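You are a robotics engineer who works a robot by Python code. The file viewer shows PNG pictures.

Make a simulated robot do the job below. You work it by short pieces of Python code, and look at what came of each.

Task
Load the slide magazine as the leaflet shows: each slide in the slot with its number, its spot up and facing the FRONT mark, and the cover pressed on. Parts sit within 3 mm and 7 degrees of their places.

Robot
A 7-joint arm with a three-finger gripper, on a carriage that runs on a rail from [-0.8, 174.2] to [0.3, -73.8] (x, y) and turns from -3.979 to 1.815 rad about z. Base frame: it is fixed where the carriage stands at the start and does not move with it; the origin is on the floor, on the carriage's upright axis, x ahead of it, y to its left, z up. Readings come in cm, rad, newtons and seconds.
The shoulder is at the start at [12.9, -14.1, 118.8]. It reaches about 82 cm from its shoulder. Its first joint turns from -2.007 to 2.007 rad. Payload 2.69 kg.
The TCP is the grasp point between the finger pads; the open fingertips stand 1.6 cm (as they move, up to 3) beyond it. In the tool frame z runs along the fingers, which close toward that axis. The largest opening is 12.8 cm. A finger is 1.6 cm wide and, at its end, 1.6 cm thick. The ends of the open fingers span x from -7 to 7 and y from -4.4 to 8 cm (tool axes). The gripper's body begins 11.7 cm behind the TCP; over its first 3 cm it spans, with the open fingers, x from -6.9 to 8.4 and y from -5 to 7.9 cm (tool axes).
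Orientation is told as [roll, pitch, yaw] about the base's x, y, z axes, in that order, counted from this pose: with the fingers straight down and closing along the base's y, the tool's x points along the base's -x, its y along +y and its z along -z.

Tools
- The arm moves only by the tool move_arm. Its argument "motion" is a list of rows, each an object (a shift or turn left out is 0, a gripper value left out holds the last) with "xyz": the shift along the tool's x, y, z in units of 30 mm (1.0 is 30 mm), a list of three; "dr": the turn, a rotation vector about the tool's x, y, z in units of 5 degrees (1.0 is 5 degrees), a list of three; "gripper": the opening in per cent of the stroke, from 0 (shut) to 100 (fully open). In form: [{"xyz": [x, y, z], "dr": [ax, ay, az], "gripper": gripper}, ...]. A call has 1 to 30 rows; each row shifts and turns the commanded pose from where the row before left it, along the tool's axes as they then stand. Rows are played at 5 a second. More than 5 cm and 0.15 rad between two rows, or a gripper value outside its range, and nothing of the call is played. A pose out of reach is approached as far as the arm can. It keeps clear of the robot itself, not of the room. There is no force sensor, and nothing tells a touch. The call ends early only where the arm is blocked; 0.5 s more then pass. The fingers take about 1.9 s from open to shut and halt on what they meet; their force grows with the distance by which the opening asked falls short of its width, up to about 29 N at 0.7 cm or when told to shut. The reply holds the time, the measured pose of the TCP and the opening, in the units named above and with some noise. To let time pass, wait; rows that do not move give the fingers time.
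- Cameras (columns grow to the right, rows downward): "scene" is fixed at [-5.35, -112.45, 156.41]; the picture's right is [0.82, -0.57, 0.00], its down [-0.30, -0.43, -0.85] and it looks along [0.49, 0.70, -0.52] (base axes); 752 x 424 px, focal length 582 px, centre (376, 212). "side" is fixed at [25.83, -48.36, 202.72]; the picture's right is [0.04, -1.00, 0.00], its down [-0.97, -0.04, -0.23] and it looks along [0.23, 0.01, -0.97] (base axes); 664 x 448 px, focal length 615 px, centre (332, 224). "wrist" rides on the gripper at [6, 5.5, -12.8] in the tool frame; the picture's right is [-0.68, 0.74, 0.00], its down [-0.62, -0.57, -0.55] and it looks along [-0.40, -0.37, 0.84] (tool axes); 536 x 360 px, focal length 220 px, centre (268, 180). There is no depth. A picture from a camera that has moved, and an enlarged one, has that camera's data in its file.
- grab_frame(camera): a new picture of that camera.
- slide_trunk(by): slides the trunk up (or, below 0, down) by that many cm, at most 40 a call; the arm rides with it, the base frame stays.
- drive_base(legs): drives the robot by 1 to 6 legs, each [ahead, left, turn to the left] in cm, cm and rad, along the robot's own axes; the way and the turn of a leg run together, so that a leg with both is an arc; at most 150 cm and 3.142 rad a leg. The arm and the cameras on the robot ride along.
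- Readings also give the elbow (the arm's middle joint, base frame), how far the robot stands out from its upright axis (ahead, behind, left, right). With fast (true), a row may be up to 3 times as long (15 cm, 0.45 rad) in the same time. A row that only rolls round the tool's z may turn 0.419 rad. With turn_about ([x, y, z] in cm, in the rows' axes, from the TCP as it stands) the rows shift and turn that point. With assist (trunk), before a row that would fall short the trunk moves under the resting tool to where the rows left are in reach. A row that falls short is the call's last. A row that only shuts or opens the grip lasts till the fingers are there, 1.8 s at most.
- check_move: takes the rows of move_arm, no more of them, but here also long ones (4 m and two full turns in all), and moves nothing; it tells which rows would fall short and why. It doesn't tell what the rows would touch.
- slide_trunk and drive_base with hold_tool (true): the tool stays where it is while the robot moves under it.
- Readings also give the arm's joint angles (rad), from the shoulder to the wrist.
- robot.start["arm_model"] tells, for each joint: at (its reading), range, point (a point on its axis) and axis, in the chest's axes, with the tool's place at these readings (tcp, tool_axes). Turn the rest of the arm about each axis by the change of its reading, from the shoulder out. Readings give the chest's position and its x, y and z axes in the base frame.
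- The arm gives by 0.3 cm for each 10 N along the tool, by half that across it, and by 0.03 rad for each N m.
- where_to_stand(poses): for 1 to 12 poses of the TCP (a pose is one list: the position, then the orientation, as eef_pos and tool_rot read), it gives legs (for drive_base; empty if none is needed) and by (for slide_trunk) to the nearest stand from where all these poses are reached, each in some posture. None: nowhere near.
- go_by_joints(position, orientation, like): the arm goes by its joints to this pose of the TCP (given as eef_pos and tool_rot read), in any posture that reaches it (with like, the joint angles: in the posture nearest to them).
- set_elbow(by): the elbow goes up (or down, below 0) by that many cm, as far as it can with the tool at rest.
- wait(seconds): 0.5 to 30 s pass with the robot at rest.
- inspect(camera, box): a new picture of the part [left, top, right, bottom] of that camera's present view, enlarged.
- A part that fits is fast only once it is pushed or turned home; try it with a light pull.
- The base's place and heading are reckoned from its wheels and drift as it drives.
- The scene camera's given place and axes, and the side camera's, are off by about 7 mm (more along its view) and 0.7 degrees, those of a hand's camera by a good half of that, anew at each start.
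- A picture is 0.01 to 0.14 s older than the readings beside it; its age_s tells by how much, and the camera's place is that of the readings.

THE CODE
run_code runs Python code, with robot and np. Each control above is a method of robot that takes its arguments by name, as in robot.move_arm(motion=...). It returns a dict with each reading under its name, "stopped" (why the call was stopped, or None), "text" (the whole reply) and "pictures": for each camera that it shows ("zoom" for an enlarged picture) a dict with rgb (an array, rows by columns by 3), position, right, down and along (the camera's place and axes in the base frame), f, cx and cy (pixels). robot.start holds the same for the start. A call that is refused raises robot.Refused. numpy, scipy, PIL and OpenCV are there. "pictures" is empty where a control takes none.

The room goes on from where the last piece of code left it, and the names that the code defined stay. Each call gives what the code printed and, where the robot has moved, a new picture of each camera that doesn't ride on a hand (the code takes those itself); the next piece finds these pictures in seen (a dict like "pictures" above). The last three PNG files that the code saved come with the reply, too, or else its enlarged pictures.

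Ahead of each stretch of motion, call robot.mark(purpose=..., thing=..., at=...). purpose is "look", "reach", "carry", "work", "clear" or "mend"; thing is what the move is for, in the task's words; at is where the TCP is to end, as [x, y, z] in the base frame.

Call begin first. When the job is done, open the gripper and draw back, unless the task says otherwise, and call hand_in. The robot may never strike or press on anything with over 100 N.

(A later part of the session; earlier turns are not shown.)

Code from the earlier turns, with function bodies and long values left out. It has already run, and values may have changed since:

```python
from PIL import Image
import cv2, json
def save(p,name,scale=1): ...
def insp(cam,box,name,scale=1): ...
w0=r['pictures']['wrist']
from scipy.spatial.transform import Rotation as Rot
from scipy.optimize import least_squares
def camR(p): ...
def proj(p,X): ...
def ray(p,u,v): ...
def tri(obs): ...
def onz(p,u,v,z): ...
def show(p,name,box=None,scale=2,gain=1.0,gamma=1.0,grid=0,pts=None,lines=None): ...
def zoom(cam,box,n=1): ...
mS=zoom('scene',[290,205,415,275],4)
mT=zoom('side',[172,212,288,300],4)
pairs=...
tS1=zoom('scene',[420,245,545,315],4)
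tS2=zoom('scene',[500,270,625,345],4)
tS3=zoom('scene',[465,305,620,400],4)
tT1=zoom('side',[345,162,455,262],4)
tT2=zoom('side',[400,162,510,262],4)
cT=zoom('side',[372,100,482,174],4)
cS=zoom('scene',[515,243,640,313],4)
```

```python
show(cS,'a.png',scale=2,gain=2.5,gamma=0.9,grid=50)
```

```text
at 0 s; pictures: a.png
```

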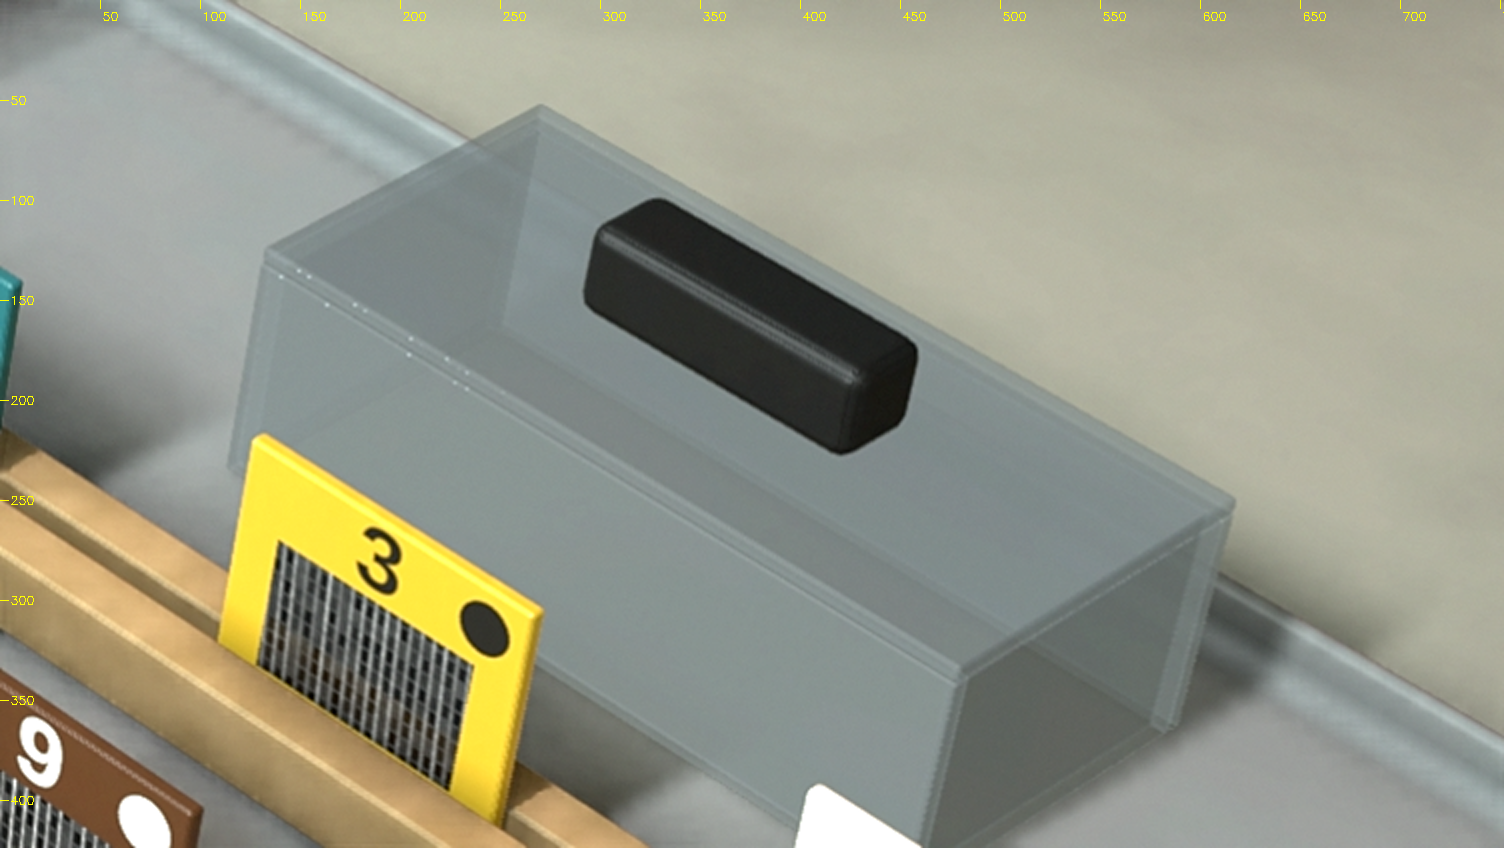

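```python
OBS=[]  # (picture, name, u, v, sigma_px)
def add(p,d,scale=2,off=(0,0),sig=0.7):
    for k,(u,v) in d.items(): OBS.append((p,k,u/scale+off[0],v/scale+off[1],sig))
add(tS1,{'4L':(223,441),'4R':(462,616),'6L':(582,269),'6R':(823,432),'8L':(915,106),'8R':(1159,259),'9L':(1064,597),'9R':(1339,786)})
add(tS2,{'3L':(459,102),'3R':(720,266),'5L':(981,432),'5R':(1281,622),'9L':(141,277),'9R':(400,453),'1L':(660,631),'1R':(960,834)})
add(tS3,{'7L':(177,53),'7R':(378,205),'2L':(585,356),'2R':(818,529),'1L':(860,186),'1R':(1094,346),'5L':(1112,30),'5R':(1347,178)})
add(tT1,{'8L':(229,98),'8R':(533,105),'3L':(806,112),'3R':(1113,119),'6L':(223,511),'6R':(532,518),'9L':(810,524),'9R':(1119,532),'4L':(217,936),'4R':(531,943),'7L':(815,949),'7R':(1128,957)},2.5,(80,0))
add(tT2,{'5L':(771,127),'5R':(1077,134),'1L':(784,539),'1R':(1092,547),'2L':(798,965),'2R':(1109,973)},2.5,(80,0))
add(cS,{'cT-+':(266,250),'cT++':(541,105),'cT+-':(1235,502),'cT--':(961,670),'cB-+':(229,468),'cB+-':(1175,727)},sig=1)
add(cT,{'cT++':(286,215),'cT+-':(1071,235),'cT--':(1081,620),'cT-+':(283,601),'cB-+':(257,692),'cB--':(1028,711)},sig=1)
# magazine: first sign: + front / - rear ; second: + far (+x) / - near
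add(mS,{'mP--':(178,445),'mP+-':(935,768),'mP++':(1295,466),'mL--':(325,338),'mL+-':(920,572),'mL++':(1144,395),'mB+-':(920,663),'mB--':(331,421),'mB++':(1144,481),
        'mW--':(360,278),'mW+-':(914,489),'mW++':(1108,347),'mW-+':(563,142)},sig=1)
add(mT,{'mP--':(301,842),'mP+-':(1158,582),'mP++':(1001,57),'mP-+':(161,311),'mL--':(349,699),'mL+-':(1023,495),'mL++':(925,160),'mL-+':(261,357),'mB+-':(1031,513),'mB--':(369,715),
        'mW--':(355,652),'mW+-':(987,464),'mW++':(903,175),'mW-+':(280,361)},sig=1)
P0=dict(mx=46.7,my=-28.5,ma=np.radians(-70.9),zP=88.7,zL=90.5,zW=91.6,Pa=8.1,Pb=5.2,La=6.3,Lb=3.25,Wa=5.9,Wb=2.8,
        sa=0.0,zS=93.2,SW=2.5,cx=70,cy=-66,ca=0,zCT=92.5,zCB=88.3,Ca=3.2,Cb=6.3)
grid={8:(62,-57),3:(62,-66),5:(62,-76),6:(55,-57),9:(55,-66),1:(55,-76),4:(48,-57),7:(48,-66),2:(48,-76)}
for i,(x,y) in grid.items(): P0[f's{i}x']=x;P0[f's{i}y']=y
for c in ['scene','side','wrist']:
    for j in range(6): P0[f'{c}{j}']=0.
def magpt(P,a,b,z):
    c,s=np.cos(P['ma']),np.sin(P['ma']); return np.array([P['mx']+a*c-b*s,P['my']+a*s+b*c,z])
sg={'+':1,'-':-1}
def point(P,k):
    if k[0].isdigit():
        s=1 if k[1]=='L' else -1
        return np.array([P[f's{k[0]}x']-s*P['SW']*np.sin(P['sa']),P[f's{k[0]}y']+s*P['SW']*np.cos(P['sa']),P['zS']])
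    if k[0]=='c':
        a,b=sg[k[2]]*P['Ca'],sg[k[3]]*P['Cb'];c,s=np.cos(P['ca']),np.sin(P['ca'])
        return np.array([P['cx']+a*c-b*s,P['cy']+a*s+b*c,P['zC'+k[1]]])
    if k[0]=='m':
        t={'P':('Pa','Pb','zP'),'L':('La','Lb','zL'),'B':('La','Lb','zP'),'W':('Wa','Wb','zW')}[k[1]]
        return magpt(P,sg[k[2]]*P[t[0]],sg[k[3]]*P[t[1]],P[t[2]])
def corr(P,p):
    c=p['cam'];R=camR(p);d=np.array([P[f'{c}{j}'] for j in range(6)])
    U,_,Vt=np.linalg.svd(R);R=U@Vt
    R2=Rot.from_rotvec(d[3:]).as_matrix()@R
    q=dict(p);q['position']=np.array(p['position'])+d[:3]@R;q['right'],q['down'],q['along']=R2
    return q
def fit(P0,extra=None,fixed=()):
    keys=[k for k in P0 if k not in fixed]
    def res(x):
        P=dict(P0);P.update(zip(keys,x));r=[];cache={}
        for p,k,u,v,s in OBS:
            if id(p) not in cache: cache[id(p)]=corr(P,p)
            r+=list((proj(cache[id(p)],point(P,k))[0]-[u,v])/s)
        for c,m in [('scene',1),('side',1),('wrist',.55)]:
            r+=[P[f'{c}{j}']/(m*s) for j,s in enumerate([.5,.5,.9,.008,.008,.008])]
        if extra: r+=extra(P)
        return np.array(r)
    o=least_squares(res,[P0[k] for k in keys],loss='soft_l1',x_scale='jac')
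    P=dict(P0);P.update(zip(keys,o.x));return P,o
P,o=fit(P0)
print(np.sqrt(np.mean(o.fun**2)));print({k:round(float(v),3) for k,v in P.items()})
```

```text
0.8566049906880764
{'mx': 47.248, 'my': -28.558, 'ma': -1.225, 'zP': 90.123, 'zL': 91.9, 'zW': 92.974, 'Pa': 7.996, 'Pb': 5.159, 'La': 6.209, 'Lb': 3.238, 'Wa': 5.772, 'Wb': 2.747, 'sa': 0.018, 'zS': 94.71, 'SW': 2.476, 'cx': 71.507, 'cy': -64.835, 'ca': 0.017, 'zCT': 93.884, 'zCB': 89.72, 'Ca': 3.215, 'Cb': 6.19, 's8x': 63.474, 's8y': -55.396, 's3x': 63.666, 's3y': -64.945, 's5x': 63.82, 's5y': -74.525, 's6x': 56.412, 's6y': -55.545, 's9x': 56.598, 's9y': -65.09, 's1x': 56.782, 's1y': -74.647, 's4x': 49.364, 's4y': -55.659, 's7x': 49.536, 's7y': -65.225, 's2x': 49.721, 's2y': -74.778, 'scene0': -0.123, 'scene1': -0.002, 'scene2': -0.134, 'scene3': -0.01, 'scene4': -0.001, 'scene5': -0.002, 'side0': 0.046, 'side1': -0.109, 'side2': 0.163, 'side3': -0.01, 'side4': -0.001, 'side5': 0.005, 'wrist0': 0.0, 'wrist1': 0.0, 'wrist2': 0.0, 'wrist3': 0.0, 'wrist4': 0.0, 'wrist5': 0.0}
at 0 s; pictures: none, as the robot has not moved
```

```python
AM=robot.start['arm_model']
R0=np.diag([-1.,1,-1])
def Rtool(rpy): return Rot.from_euler('xyz',rpy).as_matrix()@R0
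def Ryaw(deg): return Rtool([0,0,np.radians(deg)])
def fk(q,chest=None,axes=None,full=False):
    T=np.eye(4);pts=[]
    for i in range(7):
        a=np.array(AM['axis'][i],float);a/=np.linalg.norm(a);p=np.array(AM['point'][i],float)
        pts.append(T[:3,:3]@p+T[:3,3])
        R=Rot.from_rotvec(a*(q[i]-AM['at'][i])).as_matrix();M=np.eye(4);M[:3,:3]=R;M[:3,3]=p-R@p;T=T@M
    pos=T[:3,:3]@np.array(AM['tcp'])+T[:3,3];R=T[:3,:3]@np.array(AM['tool_axes']).T
    if chest is not None:
        A=np.eye(3) if axes is None else np.array(axes).T
        pos=A@pos+chest;R=A@R;pts=[A@p+chest for p in pts]
    return (pos,R,np.array(pts)) if full else (pos,R)
poses=[[64,-75,95,0,0,np.radians(-30)],[72,-65,95,0,0,np.radians(-30)],[72,-65,103,0,0,np.radians(-30)],[49,-55,95,0,0,np.radians(-30)],[49,-75,95,0,0,np.radians(-30)],
 [45.6,-24,96,0,0,np.radians(79)],[45.6,-24,96,0,0,np.radians(-101)],[49,-33,103,0,0,np.radians(79)],[49,-33,96,0,0,np.radians(-101)]]
r=robot.where_to_stand(poses=poses);print(r['text'])
rng=np.array(AM['range'])
def ik(pos,R,q0,chest):
    def f(q):
        p,Rr=fk(q,chest);return np.r_[p-pos,30*Rot.from_matrix(Rr@R.T).as_rotvec(),0.05*(q-q0)]
    o=least_squares(f,np.clip(q0,rng[:,0]+1e-3,rng[:,1]-1e-3),bounds=(rng[:,0],rng[:,1]));return o.x,np.linalg.norm(o.fun[:6])
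for by in [-50,-55,-60]:
  for cz in [120.76,112]:
    print(by,cz)
    for ps in poses[:3]+poses[5:7]:
        q,e=ik(np.array(ps[:3]),Rtool(ps[3:]),np.array([0,0,0.6,1.2,0,1.2,0]),np.array([0,by,cz]));print('  ',ps[:3],q,round(e,2))
```

```text
legs: None
by: None
-50 120.76
   [64, -75, 95] [ 0.309  0.13   1.012  1.147 -0.314  1.153 -0.23 ] 0.0
   [72, -65, 95] [ 0.208  0.02   1.285  0.542 -0.462  1.567 -0.167] 0.0
   [72, -65, 103] [ 0.224 -0.     1.253  0.273 -0.642  1.963 -0.342] 0.35
   [45.6, -24, 96] [-0.125 -0.661  0.605  2.01  -0.156  0.611 -0.749] 0.0
   [45.6, -24, 96] [-0.847  0.393  0.573  2.084 -0.143  0.562  2.073] 0.0
-50 112
   [64, -75, 95] [ 0.334  0.096  0.881  1.035 -0.418  1.453 -0.326] 0.0
   [72, -65, 95] [ 0.224 -0.     1.239  0.273 -0.652  1.981 -0.351] 0.46
   [72, -65, 103] [ 0.224 -0.     1.091  0.272 -0.746  2.15  -0.446] 2.13
   [45.6, -24, 96] [-0.16  -0.613  0.389  1.927 -0.255  0.963 -0.861] 0.0
   [45.6, -24, 96] [-0.785  0.304  0.347  2.    -0.245  0.927  2.   ] 0.0
-55 120.76
   [64, -75, 95] [ 0.231  0.136  0.944  1.298 -0.282  1.052 -0.125] 0.0
   [72, -65, 95] [ 0.128  0.029  1.197  0.737 -0.41   1.431 -0.044] 0.0
   [72, -65, 103] [ 0.143  0.01   1.135  0.531 -0.553  1.779 -0.182] 0.0
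   [45.6, -24, 96] [-0.213 -0.638  0.669  1.863 -0.183  0.708 -0.71 ] 0.0
   [45.6, -24, 96] [-0.862  0.286  0.628  1.956 -0.166  0.646  2.173] 0.0
-55 112
   [64, -75, 95] [ 0.255  0.103  0.8    1.199 -0.38   1.348 -0.215] 0.0
   [72, -65, 95] [ 0.145  0.007  1.143  0.481 -0.58   1.837 -0.208] 0.0
   [72, -65, 103] [ 0.151 -0.     1.087  0.272 -0.764  2.179 -0.391] 1.48
   [45.6, -24, 96] [-0.248 -0.591  0.472  1.782 -0.278  1.038 -0.818] 0.0
   [45.6, -24, 96] [-0.812  0.214  0.423  1.868 -0.264  0.993  2.096] 0.0
-60 120.76
   [64, -75, 95] [ 0.158  0.129  0.896  1.407 -0.26   0.979 -0.024] 0.0
   [72, -65, 95] [ 0.058  0.023  1.158  0.823 -0.388  1.371  0.054] 0.0
   [72, -65, 103] [ 0.069  0.009  1.074  0.662 -0.511  1.685 -0.065] 0.0
   [45.6, -24, 96] [-0.304 -0.6    0.745  1.693 -0.214  0.819 -0.688] 0.0
   [45.6, -24, 96] [-0.86   0.173  0.698  1.798 -0.194  0.75   2.256] 0.0
-60 112
   [64, -75, 95] [ 0.182  0.097  0.743  1.314 -0.355  1.277 -0.11 ] 0.0
   [72, -65, 95] [ 0.07   0.007  1.074  0.63  -0.53   1.728 -0.084] 0.0
   [72, -65, 103] [ 0.076 -0.     1.084  0.272 -0.775  2.197 -0.327] 1.08
   [45.6, -24, 96] [-0.339 -0.553  0.565  1.611 -0.307  1.132 -0.794] 0.0
   [45.6, -24, 96] [-0.823  0.121  0.515  1.704 -0.291  1.08   2.174] 0.0
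at 0 s; pictures: scene, side
```

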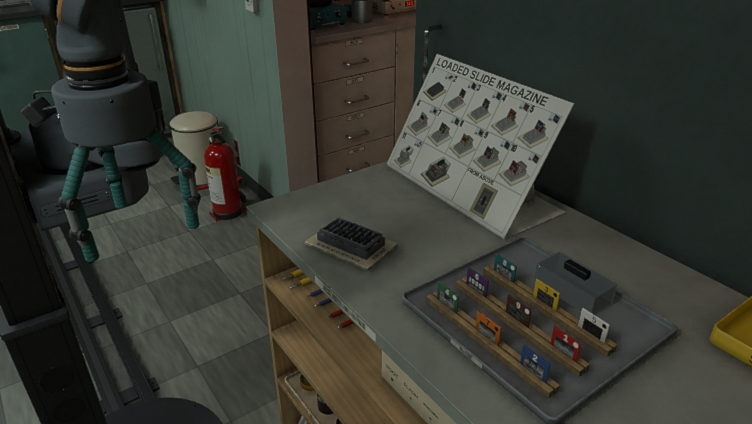

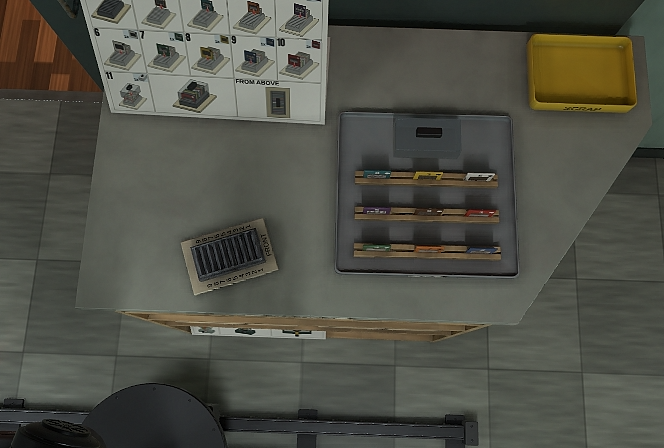

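```python
for nm,ps in [('all but high cover',[poses[0],poses[1]]+poses[3:]),('slides',[poses[0]]+poses[3:]),('cover',[poses[1]]),('cover hi',[poses[2]]),('cover+hi',poses[1:3]),('s5',[poses[0]]),('mag',poses[5:]),('s5+cover',poses[:2]),('s5+mag',[poses[0],poses[5]]),('cover+mag',[poses[1],poses[5]])]:
    r=robot.where_to_stand(poses=ps);print(nm,r['text'].replace('\n',' '))
```

```text
all but high cover legs: None by: None
slides legs: [[0.2, -45.17, 0.0], [0.0, 0.0, 0.262]] by: 0.0
cover legs: None by: None
cover hi legs: None by: None
cover+hi legs: None by: None
s5 legs: [[0.3, -66.99, 0.0], [0.0, 0.0, 0.524]] by: 0.0
mag legs: [] by: 0.0
s5+cover legs: None by: None
s5+mag legs: [[0.24, -52.06, 0.0], [0.0, 0.0, 0.524]] by: 0.0
cover+mag legs: None by: None
at 0 s; pictures: scene, side
```

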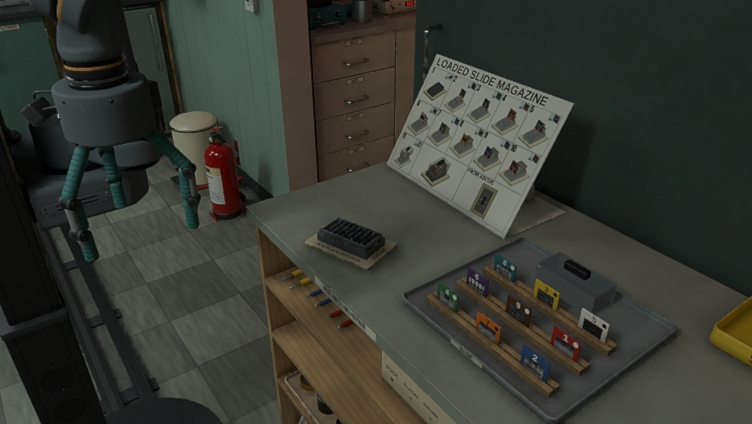

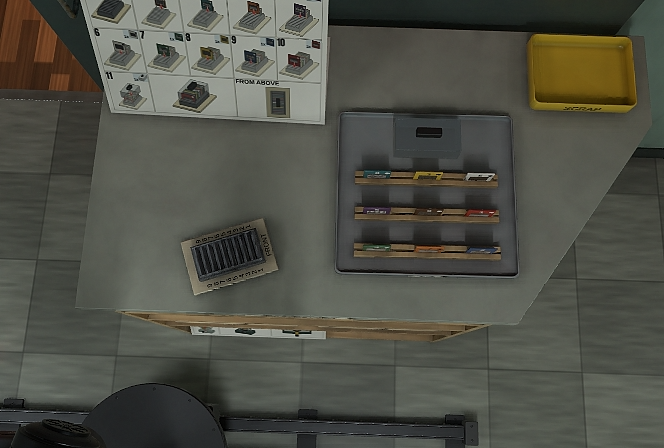

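```python
def row(p0,Ra,p1,Rb,g=None):
    d={'xyz':(Ra.T@(np.array(p1)-p0)/3).tolist(),'dr':(np.degrees(Rot.from_matrix(Ra.T@Rb).as_rotvec())/5).tolist()}
    if g is not None: d['gripper']=float(g)
    return d
cp=np.array(robot.start['eef_pos']);cR=Rtool(robot.start['tool_rot'])
def chk(wps,p=None,R=None):
    p=cp if p is None else p;R=cR if R is None else R;rows=[]
    for w in wps:
        Rb=Ryaw(w[3]) if np.isscalar(w[3]) else w[3]
        rows.append(row(p,R,np.array(w[:3],float),Rb));p=np.array(w[:3],float);R=Rb
    r=robot.check_move(motion=rows);print(r['text']);return r
for dy in [55,62]:
  for x in [64,68,72]:
    print('---',dy,x);r=chk([(35,-35,112,-10),(50,-65+dy,105,-30),(x,-65+dy,100,-30),(x,-65+dy,94,-30)])
print(r.keys())
```

```text
--- 55 64
every row is in reach
--- 55 68
every row is in reach
--- 55 72
every row is in reach
--- 62 64
every row is in reach
--- 62 68
every row is in reach
--- 62 72
every row is in reach
dict_keys(['stopped', 'text', 'every row is in reach', 'pictures'])
at 0 s; pictures: scene, side
```

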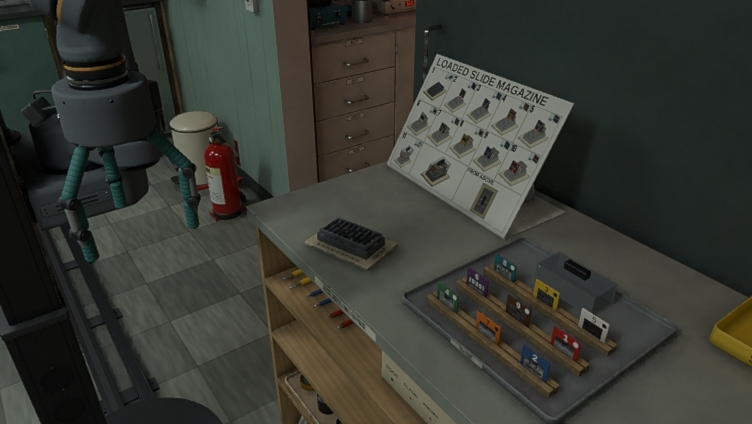

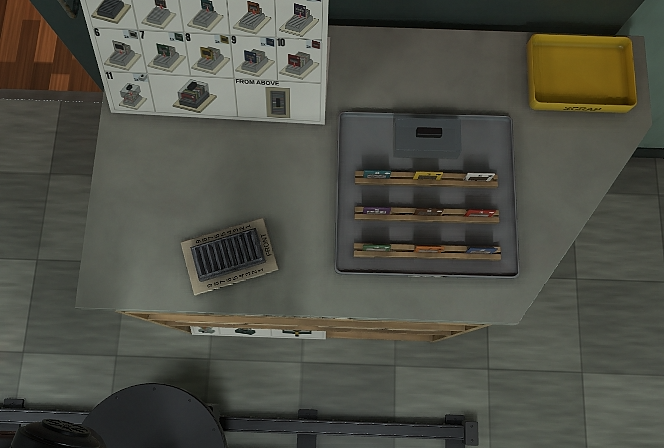

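```python
dy=54
chk([(35,-35,112,-10),(56.6,-65+dy,104,-29),(56.6,-65+dy,94,-29),(56.6,-65+dy,102,-29),(45.6,-24+dy,102,80),(45.6,-24+dy,96,80),(45.6,-24+dy,102,80),(64,-75+dy,102,-29),(64,-75+dy,94,-29),(64,-75+dy,102,-29),(49,-33+dy,102,80)])
chk([(35,-35,112,-10),(56.6,-65+dy,104,-29),(56.6,-55+dy,94,-29),(56.6,-55+dy,102,-29),(45.6,-24+dy,102,-100),(45.6,-24+dy,96,-100),(45.6,-24+dy,102,-100),(72,-65+dy,100,-29),(72,-65+dy,94,-29),(72,-65+dy,99,-29),(49,-33+dy,102,-10)])
for i in range(4):
    w=robot.grab_frame(camera='wrist')['pictures']['wrist'];print(w['position'],w['along'],w['right'],w['f'])
gS0=zoom('scene',[30,170,215,274],4)
show(gS0,'a.png',scale=2,gain=2.2,gamma=0.8,grid=50)
```

```text
every row is in reach
every row is in reach
[ -0.39 -36.87 130.53] [ 0.404 -0.372 -0.836] [ 0.677  0.736 -0.   ] 220.4
[ -0.39 -36.87 130.53] [ 0.404 -0.372 -0.836] [ 0.677  0.736 -0.   ] 220.4
[ -0.39 -36.87 130.53] [ 0.404 -0.372 -0.836] [ 0.677  0.736 -0.   ] 220.4
[ -0.39 -36.87 130.53] [ 0.404 -0.372 -0.836] [ 0.677  0.736 -0.   ] 220.4
at 0 s; pictures: scene, side, a.png
```

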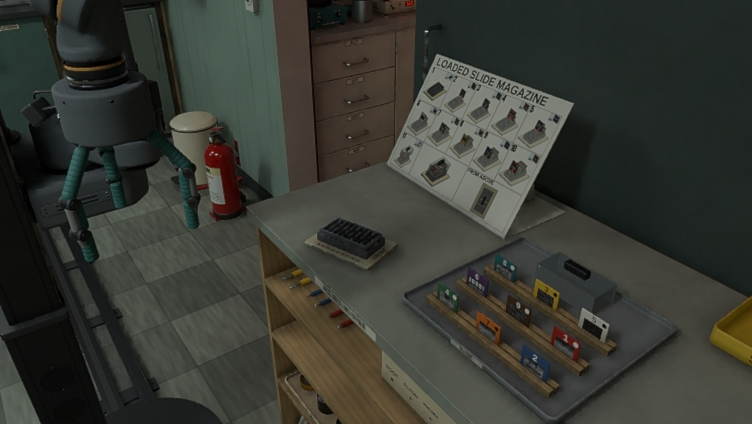

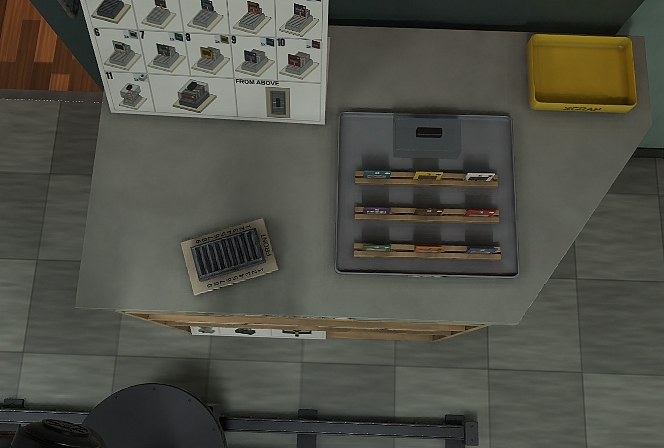

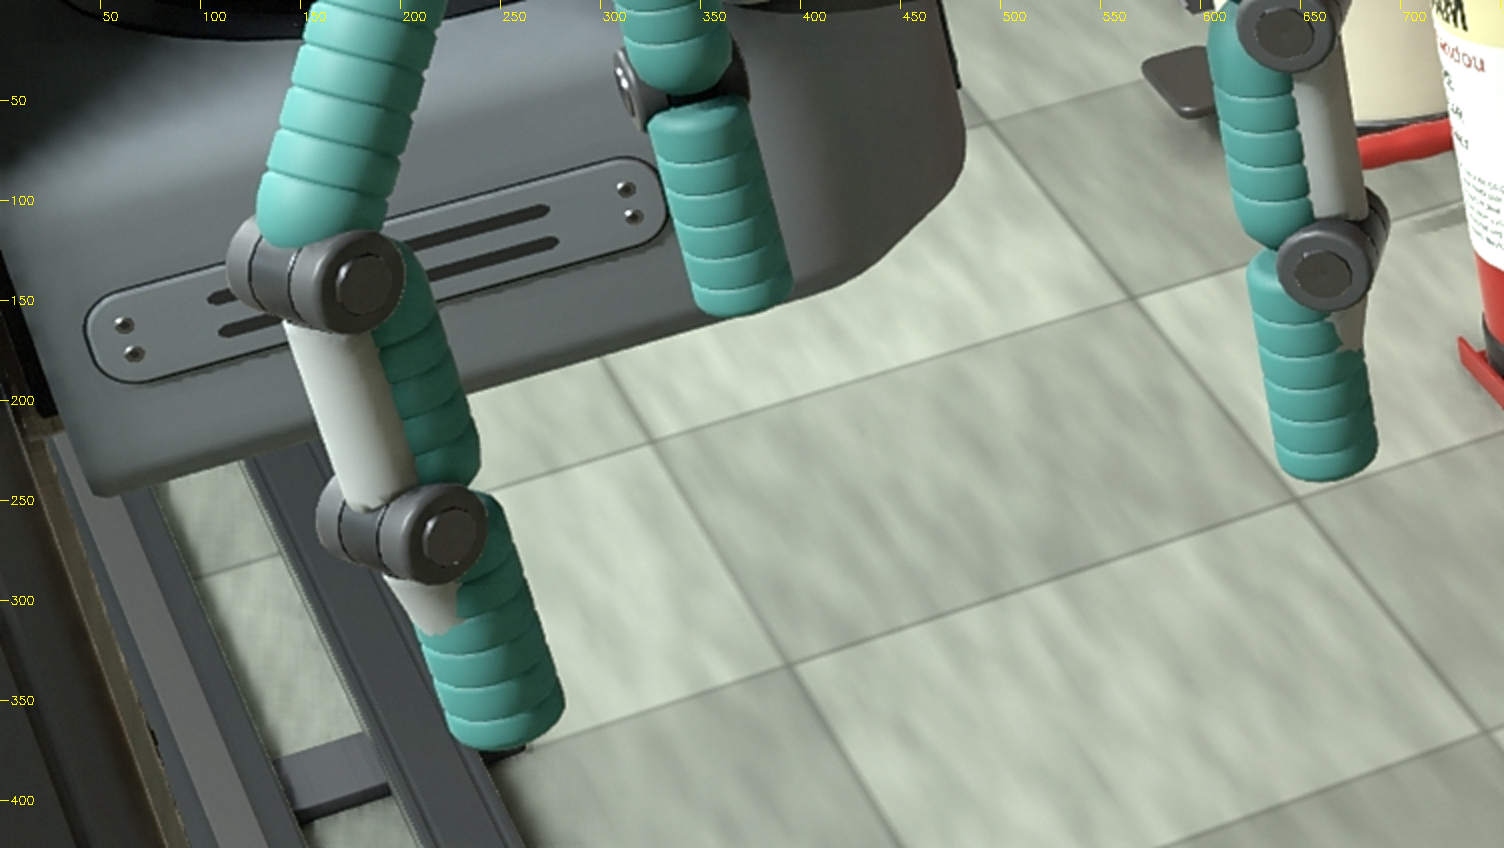

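```python
ST=dict(p=np.array([5.58,-42.34,117.76]),R=Rtool([0,0,0]),yaw=0.,g=100.)
LOG=[]
def curve(pts,rad):
    pts=[np.array(p,float) for p in pts];out=[pts[0]]
    for i in range(1,len(pts)-1):
        a,b,c=pts[i-1],pts[i],pts[i+1];r=rad[i-1] if np.ndim(rad) else rad
        r1,r2=(r if np.ndim(r) else (r,r))
        la,lc=np.linalg.norm(b-a),np.linalg.norm(c-b)
        A=b+(a-b)*min(r1/la,1 if i==1 else .5);C=b+(c-b)*min(r2/lc,1 if i==len(pts)-2 else .5)
        for t in np.linspace(0,1,40): out.append((1-t)**2*A+2*t*(1-t)*b+t*t*C)
    out.append(pts[-1]);out=np.array(out)
    s=np.r_[0,np.cumsum(np.linalg.norm(np.diff(out,axis=0),axis=1))]
    S=np.linspace(0,s[-1],600);return S,np.stack([np.interp(S,s,out[:,k]) for k in range(3)],1)
def plan(wps,yaw=None,g=None,rad=4,vmax=18,acc=30,ys=(0,0),gs=(0,0),Rend=None):
    """rounded path through wps; the yaw turns between ys[0] cm after the start and ys[1] cm before the end"""
    S,X=curve([ST['p']]+list(wps),rad);L=S[-1];ds=S[1]
    y0=ST['yaw'];y1=y0 if yaw is None else yaw
    u=np.clip((S-ys[0])/max(L-ys[0]-ys[1],1e-6),0,1)
    w=np.clip(np.minimum(u,1-u)/0.12,0,1);w=np.cumsum(w);u=w/w[-1]
    Y=y0+(y1-y0)*u
    v=np.minimum(vmax,np.degrees(0.14)*5/np.maximum(np.abs(np.gradient(Y,S)),1e-6))
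    T=np.gradient(X,S,axis=0);k=np.linalg.norm(np.gradient(T,S,axis=0),axis=1);v=np.minimum(v,np.sqrt(1.3*acc/np.maximum(k,1e-6)))
    v[0]=v[-1]=0.3
    for i in range(1,len(v)): v[i]=min(v[i],np.sqrt(v[i-1]**2+2*acc*ds))
    for i in range(len(v)-2,-1,-1): v[i]=min(v[i],np.sqrt(v[i+1]**2+2*acc*ds))
    t=np.r_[0,np.cumsum(2*ds/(v[1:]+v[:-1]))];n=max(1,int(np.ceil(t[-1]/0.2)))
    ss=np.interp(np.linspace(0,t[-1],n+1)[1:],t,S)
    Re=Ryaw(y1) if Rend is None else Rend
    e0=Rot.from_matrix(Ryaw(y0).T@ST['R']).as_rotvec();e1=Rot.from_matrix(Ryaw(y1).T@Re).as_rotvec()
    seq=[]
    for s in ss:
        uu=np.interp(s,S,u);gg=ST['g'] if g is None else ST['g']+(g-ST['g'])*np.clip((s-gs[0])/max(L-gs[0]-gs[1],1e-6),0,1)
        seq.append((np.array([np.interp(s,S,X[:,k]) for k in range(3)]),Ryaw(np.interp(s,S,Y))@Rot.from_rotvec(e0*(1-uu)+e1*uu).as_matrix(),np.interp(s,S,Y),gg))
    return seq
def rows_of(seq):
    p,R=ST['p'],ST['R'];rows=[]
    for q,Rq,y,g in seq: rows.append(row(p,R,q,Rq,g));p,R=q,Rq
    return rows
def report(r):
    global last
    last=r;e=np.array(r['eef_pos'])-ST['p'];er=Rot.from_matrix(Rtool(r['tool_rot'])@ST['R'].T).as_rotvec()
    LOG.append((ST['p'].copy(),ST['R'].copy(),{k:v for k,v in r.items() if k not in('pictures','text')}))
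    print(f"t={r['clock']} pos={r['eef_pos']} rot={r['tool_rot']} open={r['opening']} err={e} rerr={er} stop={r['stopped']}\n  q={r['joint angles']} chest={r['chest position']}")
def play(seq):
    assert len(seq)<=30,len(seq)
    r=robot.move_arm(motion=rows_of(seq))
    ST['p'],ST['R'],ST['yaw'],ST['g']=seq[-1]
    report(r)
    if r['stopped']: print(r['text'])
    return r
seq=plan([(30,-40,114),(56.6,-11.3,104)],yaw=-29,g=25,rad=20,vmax=22)
print(len(seq));print(robot.check_move(motion=rows_of(seq))['text'])
robot.mark(purpose='reach',thing='slide 9',at=[56.6,-65.1,95])
r=play(seq);print(r['text'])
w=robot.grab_frame(camera='wrist')['pictures']['wrist'];w['cam']='wrist';w1=w;show(w,'a.png',scale=2.5,gain=1.5,grid=50)
```

```text
19
every row is in reach
t=4.2 pos=[56.56, -11.03, 103.95] rot=[0.002, 0.002, -0.504] open=3.3 err=[-0.04  0.27 -0.05] rerr=[0.003 0.001 0.002] stop=None
  q=[-0.105, 0.457, 0.51, 1.749, -0.278, 1.037, -0.127] chest=[0.02, 0.11, 120.76]
clock: 4.2
eef_pos: [56.56, -11.03, 103.95]
tool_rot: [0.002, 0.002, -0.504]
opening: 3.3
joint angles: [-0.105, 0.457, 0.51, 1.749, -0.278, 1.037, -0.127]
elbow: [37.74, -4.04, 144.2]
joints allow a turn about the tool's z of: [3.316, -3.142]
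trunk travel left (down, up): [-82.5, 16.5]
robot x, y, heading: [0.11, 0.01, 0.001]
stands out: [63.7, 21.9, 195.3, 94.8]
chest position: [0.02, 0.11, 120.76]
chest axes: [[1.0, 0.0, 0.0], [0.0, 1.0, 0.0001], [0.0, -0.0001, 1.0]]
at 4 s; pictures: scene, side, a.png
```

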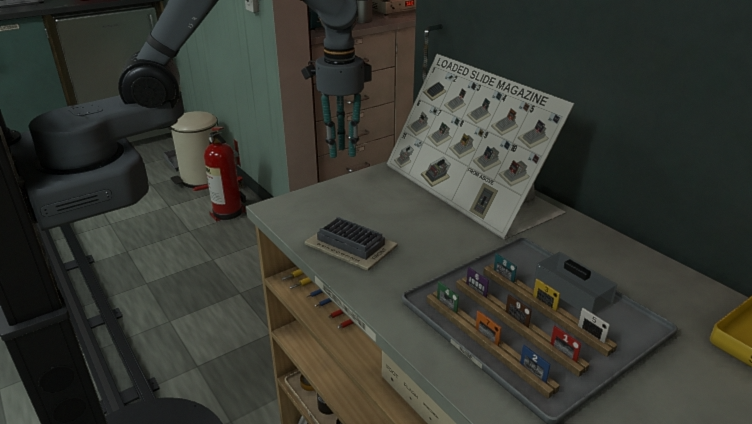

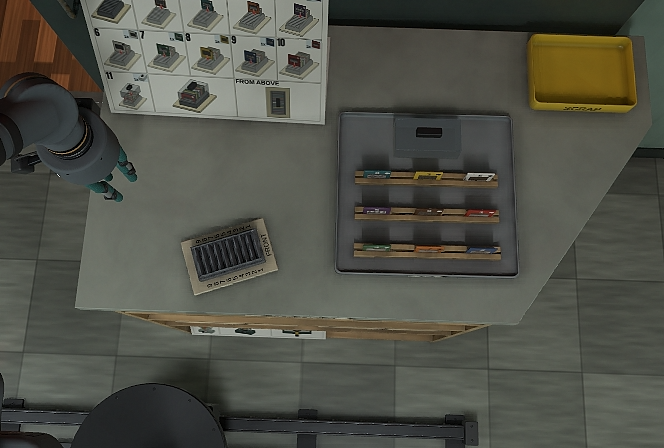

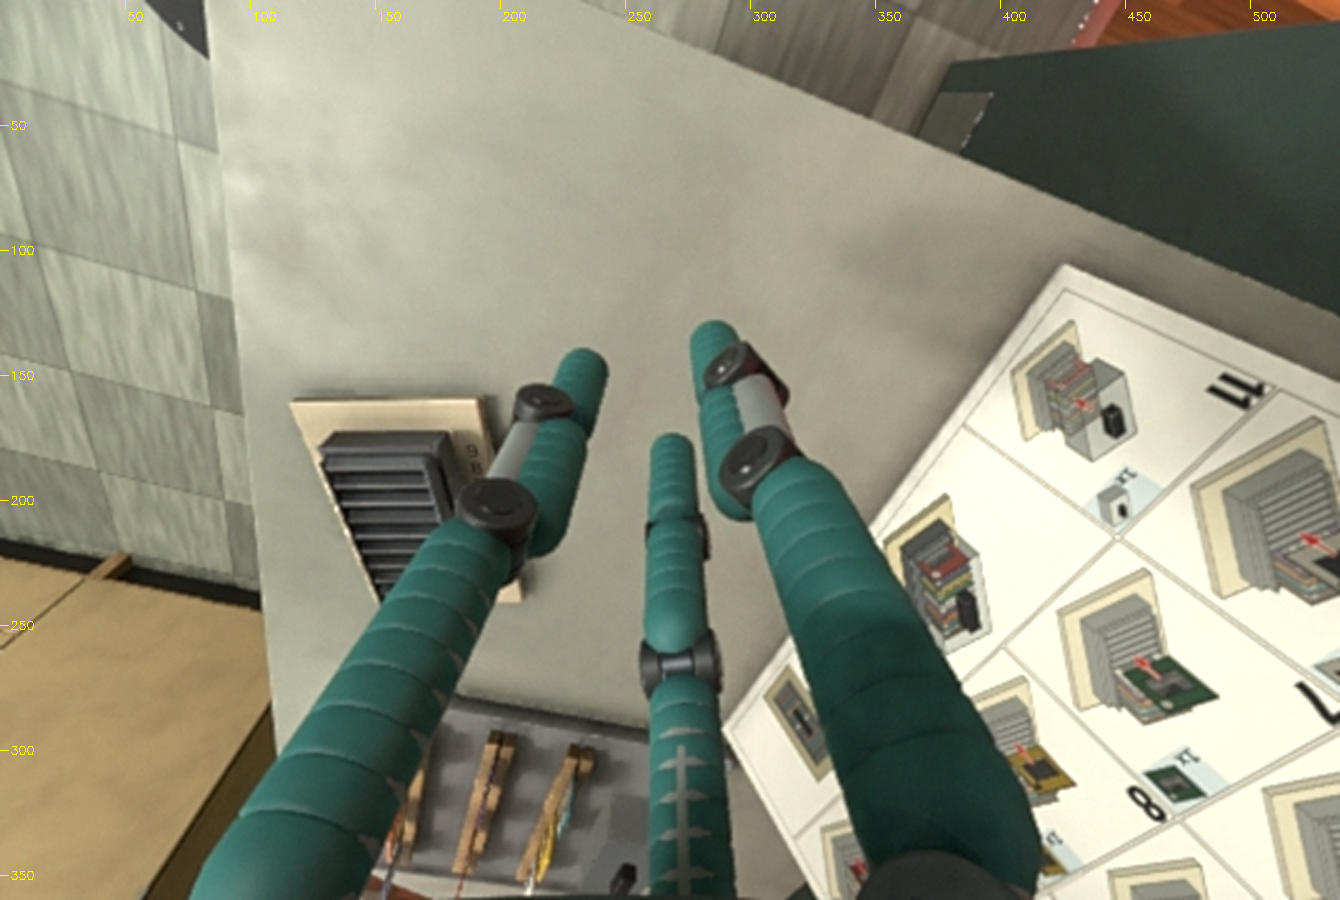

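```python
wA=zoom('wrist',[110,140,220,250],3);wF=zoom('wrist',[205,115,315,205],3)
print(wA['position'],w1['position'],wA['along'],w1['along'])
gS1=zoom('scene',[280,95,405,165],3);gT1=zoom('side',[60,135,170,209],3)
show(gS1,'a.png',box=[200,0,550,424],scale=2.5,gain=2.2,gamma=0.8,grid=50);show(gT1,'b.png',scale=2,gain=1.8,gamma=0.8,grid=50);show(wF,'c.png',scale=2.5,gain=1.5,gamma=0.8,grid=50)
```

```text
[ 53.99  -3.79 116.93] [ 53.99  -3.79 116.93] [ 0.172 -0.52  -0.837] [ 0.172 -0.52  -0.837]
at 4 s; pictures: a.png, b.png, c.png
```

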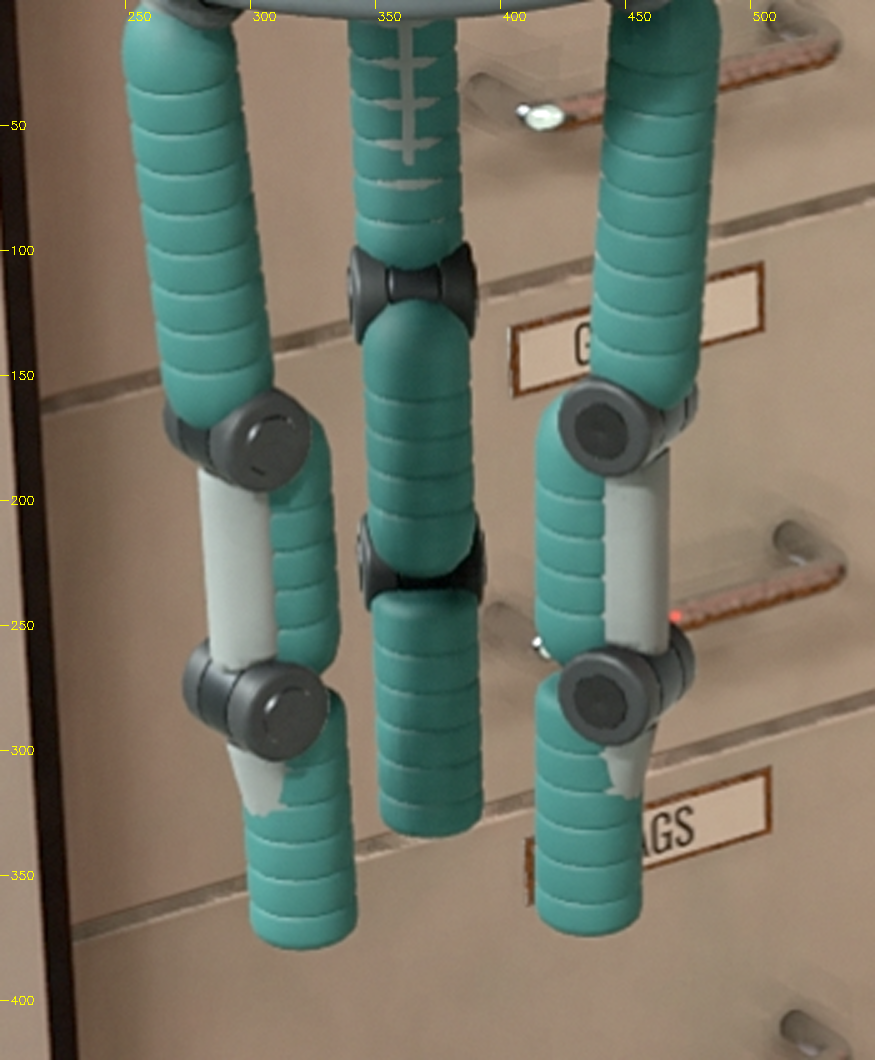

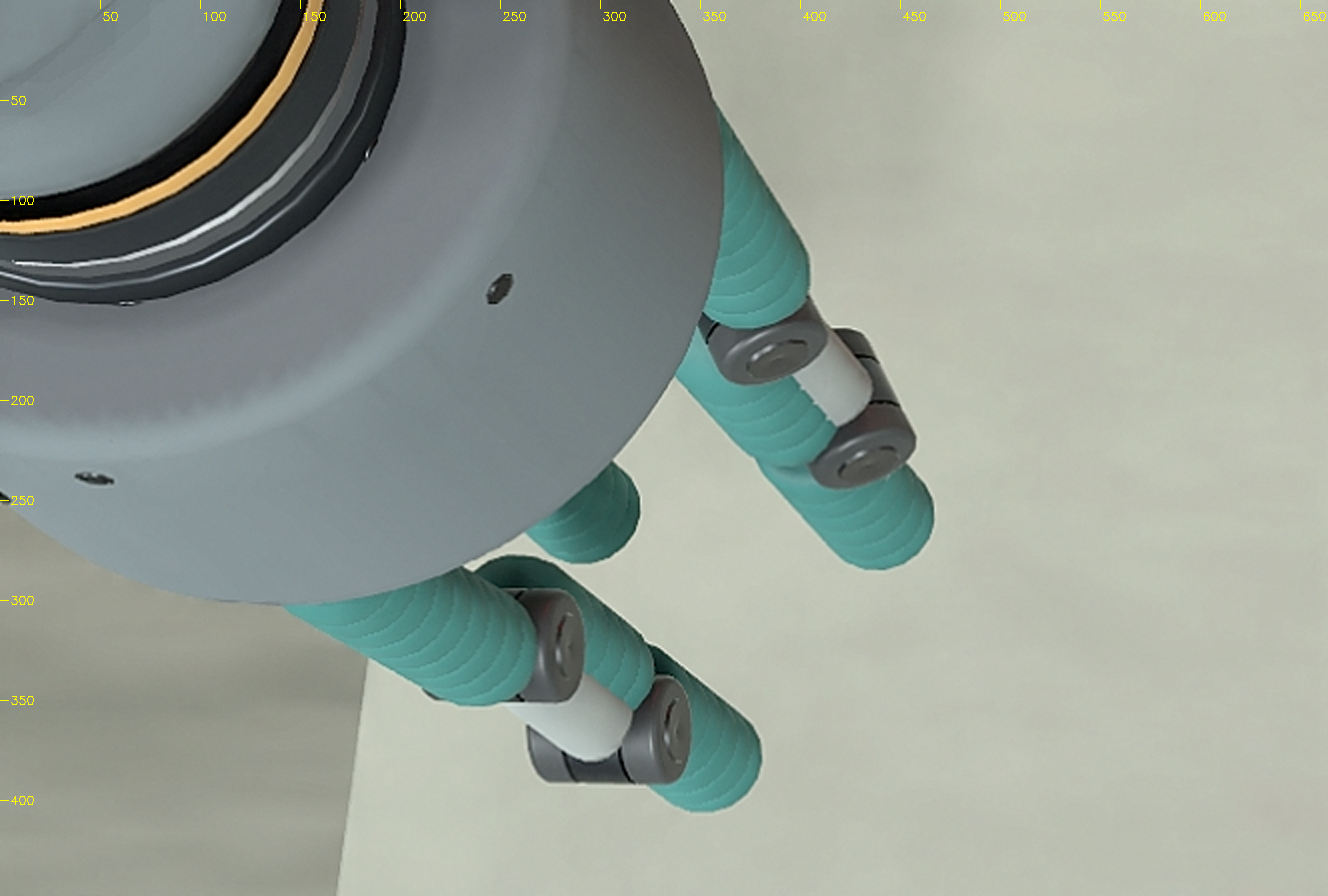

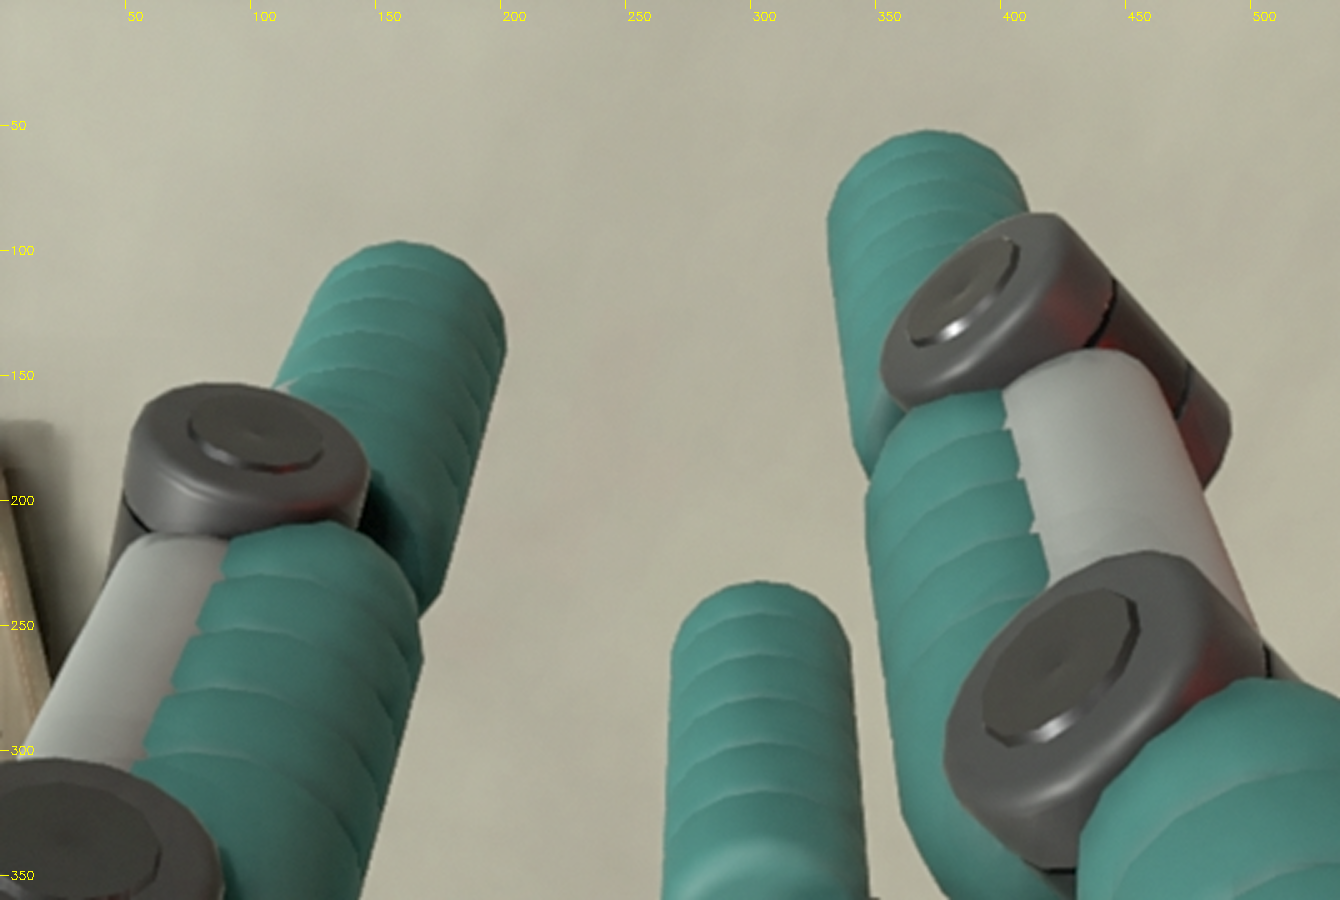

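```python
print(fk(last['joint angles'],np.array(last['chest position']))[0], fk(robot.start['joint angles'],np.array(robot.start['chest position']))[0])
Rs=Rtool(robot.start['tool_rot']);print('cam in tool at start',Rs.T@(np.array(w0['position'])-robot.start['eef_pos']));print(camR(w0)@Rs)
Rl=Rtool(last['tool_rot']);print('cam in tool now',Rl.T@(np.array(w1['position'])-last['eef_pos']));print(camR(w1)@Rl)
print(w1['age_s'],wF['age_s'])
print([m for m in dir(robot) if not m.startswith('_')])
print(robot.start['pictures'].keys())
```

```text
[ 56.544 -11.076 104.018] [  5.582 -42.232 117.758]
cam in tool at start [  5.957   5.483 -12.77 ]
[[-0.677  0.736  0.002]
 [-0.616 -0.565 -0.549]
 [-0.403 -0.372  0.836]]
cam in tool now [  5.773   5.125 -12.958]
[[-0.676  0.737  0.004]
 [-0.617 -0.563 -0.55 ]
 [-0.403 -0.374  0.835]]
0.032 0.032
['Refused', 'start']
dict_keys(['scene', 'wrist', 'side'])
at 4 s; pictures: none, as the robot has not moved
```

```python
robot.mark(purpose='reach',thing='slide 9',at=[56.6,-65.1,95])
r=robot.drive_base(legs=[[0.2,-54,0]]);print(r['text'])
rd=r
w=robot.grab_frame(camera='wrist')['pictures']['wrist'];w['cam']='wrist';w2=w;show(w,'a.png',scale=2.5,gain=1.5,grid=50)
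def tcp_from_cam(p):
    Rc=camR(p);U,_,Vt=np.linalg.svd(Rc);Rc=U@Vt
    R=Rc.T@HE_R;return np.array(p['position'])-R@HE_t,R
HE_R=camR(w0)@Rtool([0,0,0]);U,_,Vt=np.linalg.svd(HE_R);HE_R=U@Vt;HE_t=np.array([5.97,5.47,-12.77])
for q in (w0,w1,w2):
    p,R=tcp_from_cam(q);print(p,Rot.from_matrix(R@R0).as_euler('xyz'))
print(fk(r['joint angles'],np.array(r['chest position']),r['chest axes'])[0])
```

```text
clock: 7.8
eef_pos: [56.69, -66.09, 104.05]
tool_rot: [0.0, 0.003, -0.51]
opening: 3.24
joint angles: [-0.103, 0.457, 0.508, 1.752, -0.276, 1.035, -0.129]
elbow: [37.58, -59.1, 144.17]
trunk travel left (down, up): [-82.5, 16.5]
robot x, y, heading: [0.38, -54.38, -0.003]
stands out: [63.6, 21.8, 249.8, 40.4]
chest position: [0.38, -54.44, 120.71]
chest axes: [[1.0, -0.006, 0.0002], [0.006, 1.0, 0.0], [-0.0002, 0.0, 1.0]]
[  5.58 -42.34 117.76] [0. 0. 0.]
[ 56.54  -11.457 104.149] [-0.002  0.003 -0.502]
[ 56.768 -66.123 104.109] [ 0.001  0.002 -0.508]
[ 56.79  -66.024 103.993]
at 8 s; pictures: scene, side, a.png
```

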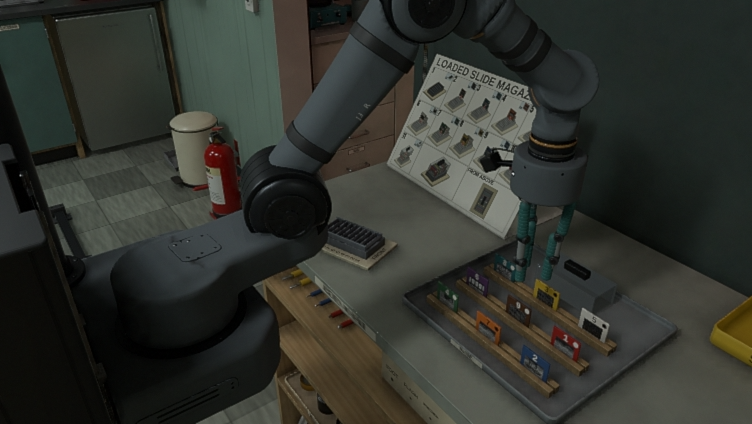

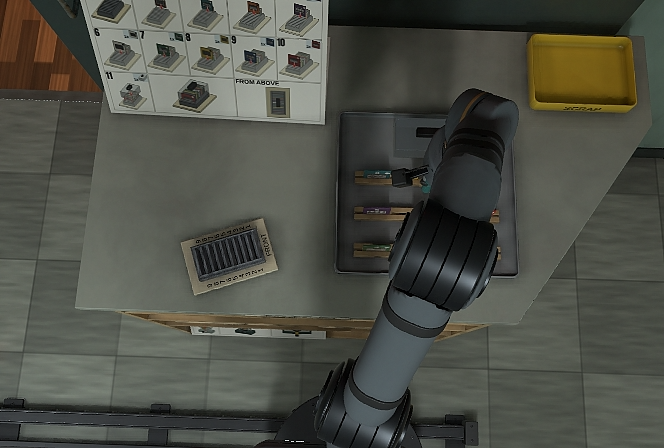

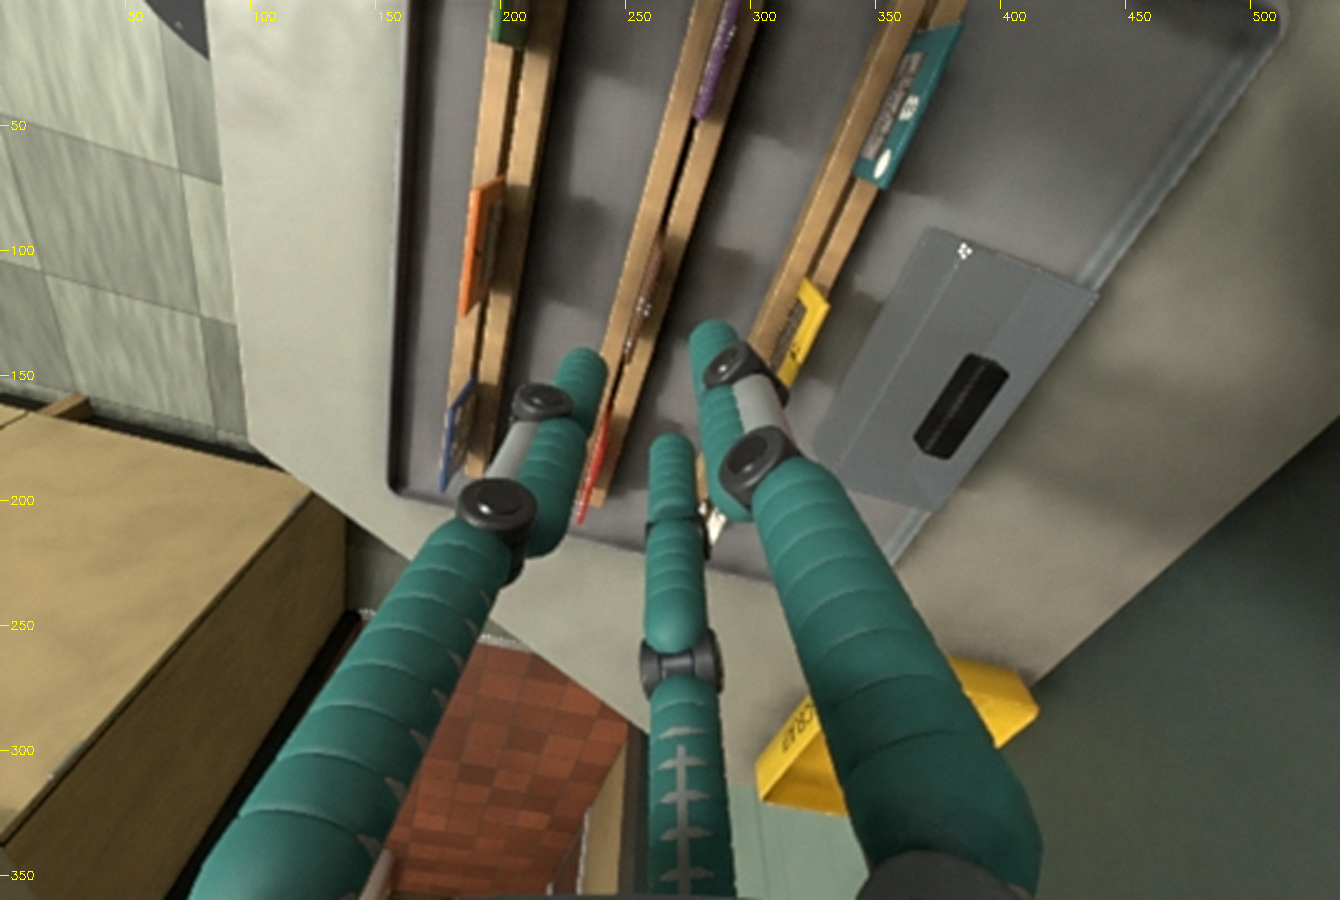

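```python
wB1=zoom('wrist',[160,55,300,215],4);wB2=zoom('wrist',[260,0,400,160],4);wB3=zoom('wrist',[320,80,450,215],4);gS2=zoom('scene',[465,235,590,305],3)
print(wB1['position'],w2['position'],wB1['f'])
show(wB1,'a.png',box=[110,0,430,360],scale=3.5,gain=1.5,gamma=0.8,grid=50);show(wB2,'b.png',box=[110,0,430,360],scale=3.5,gain=1.5,gamma=0.8,grid=50);show(gS2,'c.png',scale=2,gain=2.2,gamma=0.8,grid=50)
```

```text
[ 54.23 -58.47 116.9 ] [ 54.23 -58.47 116.9 ] 495.8
at 8 s; pictures: a.png, b.png, c.png
```

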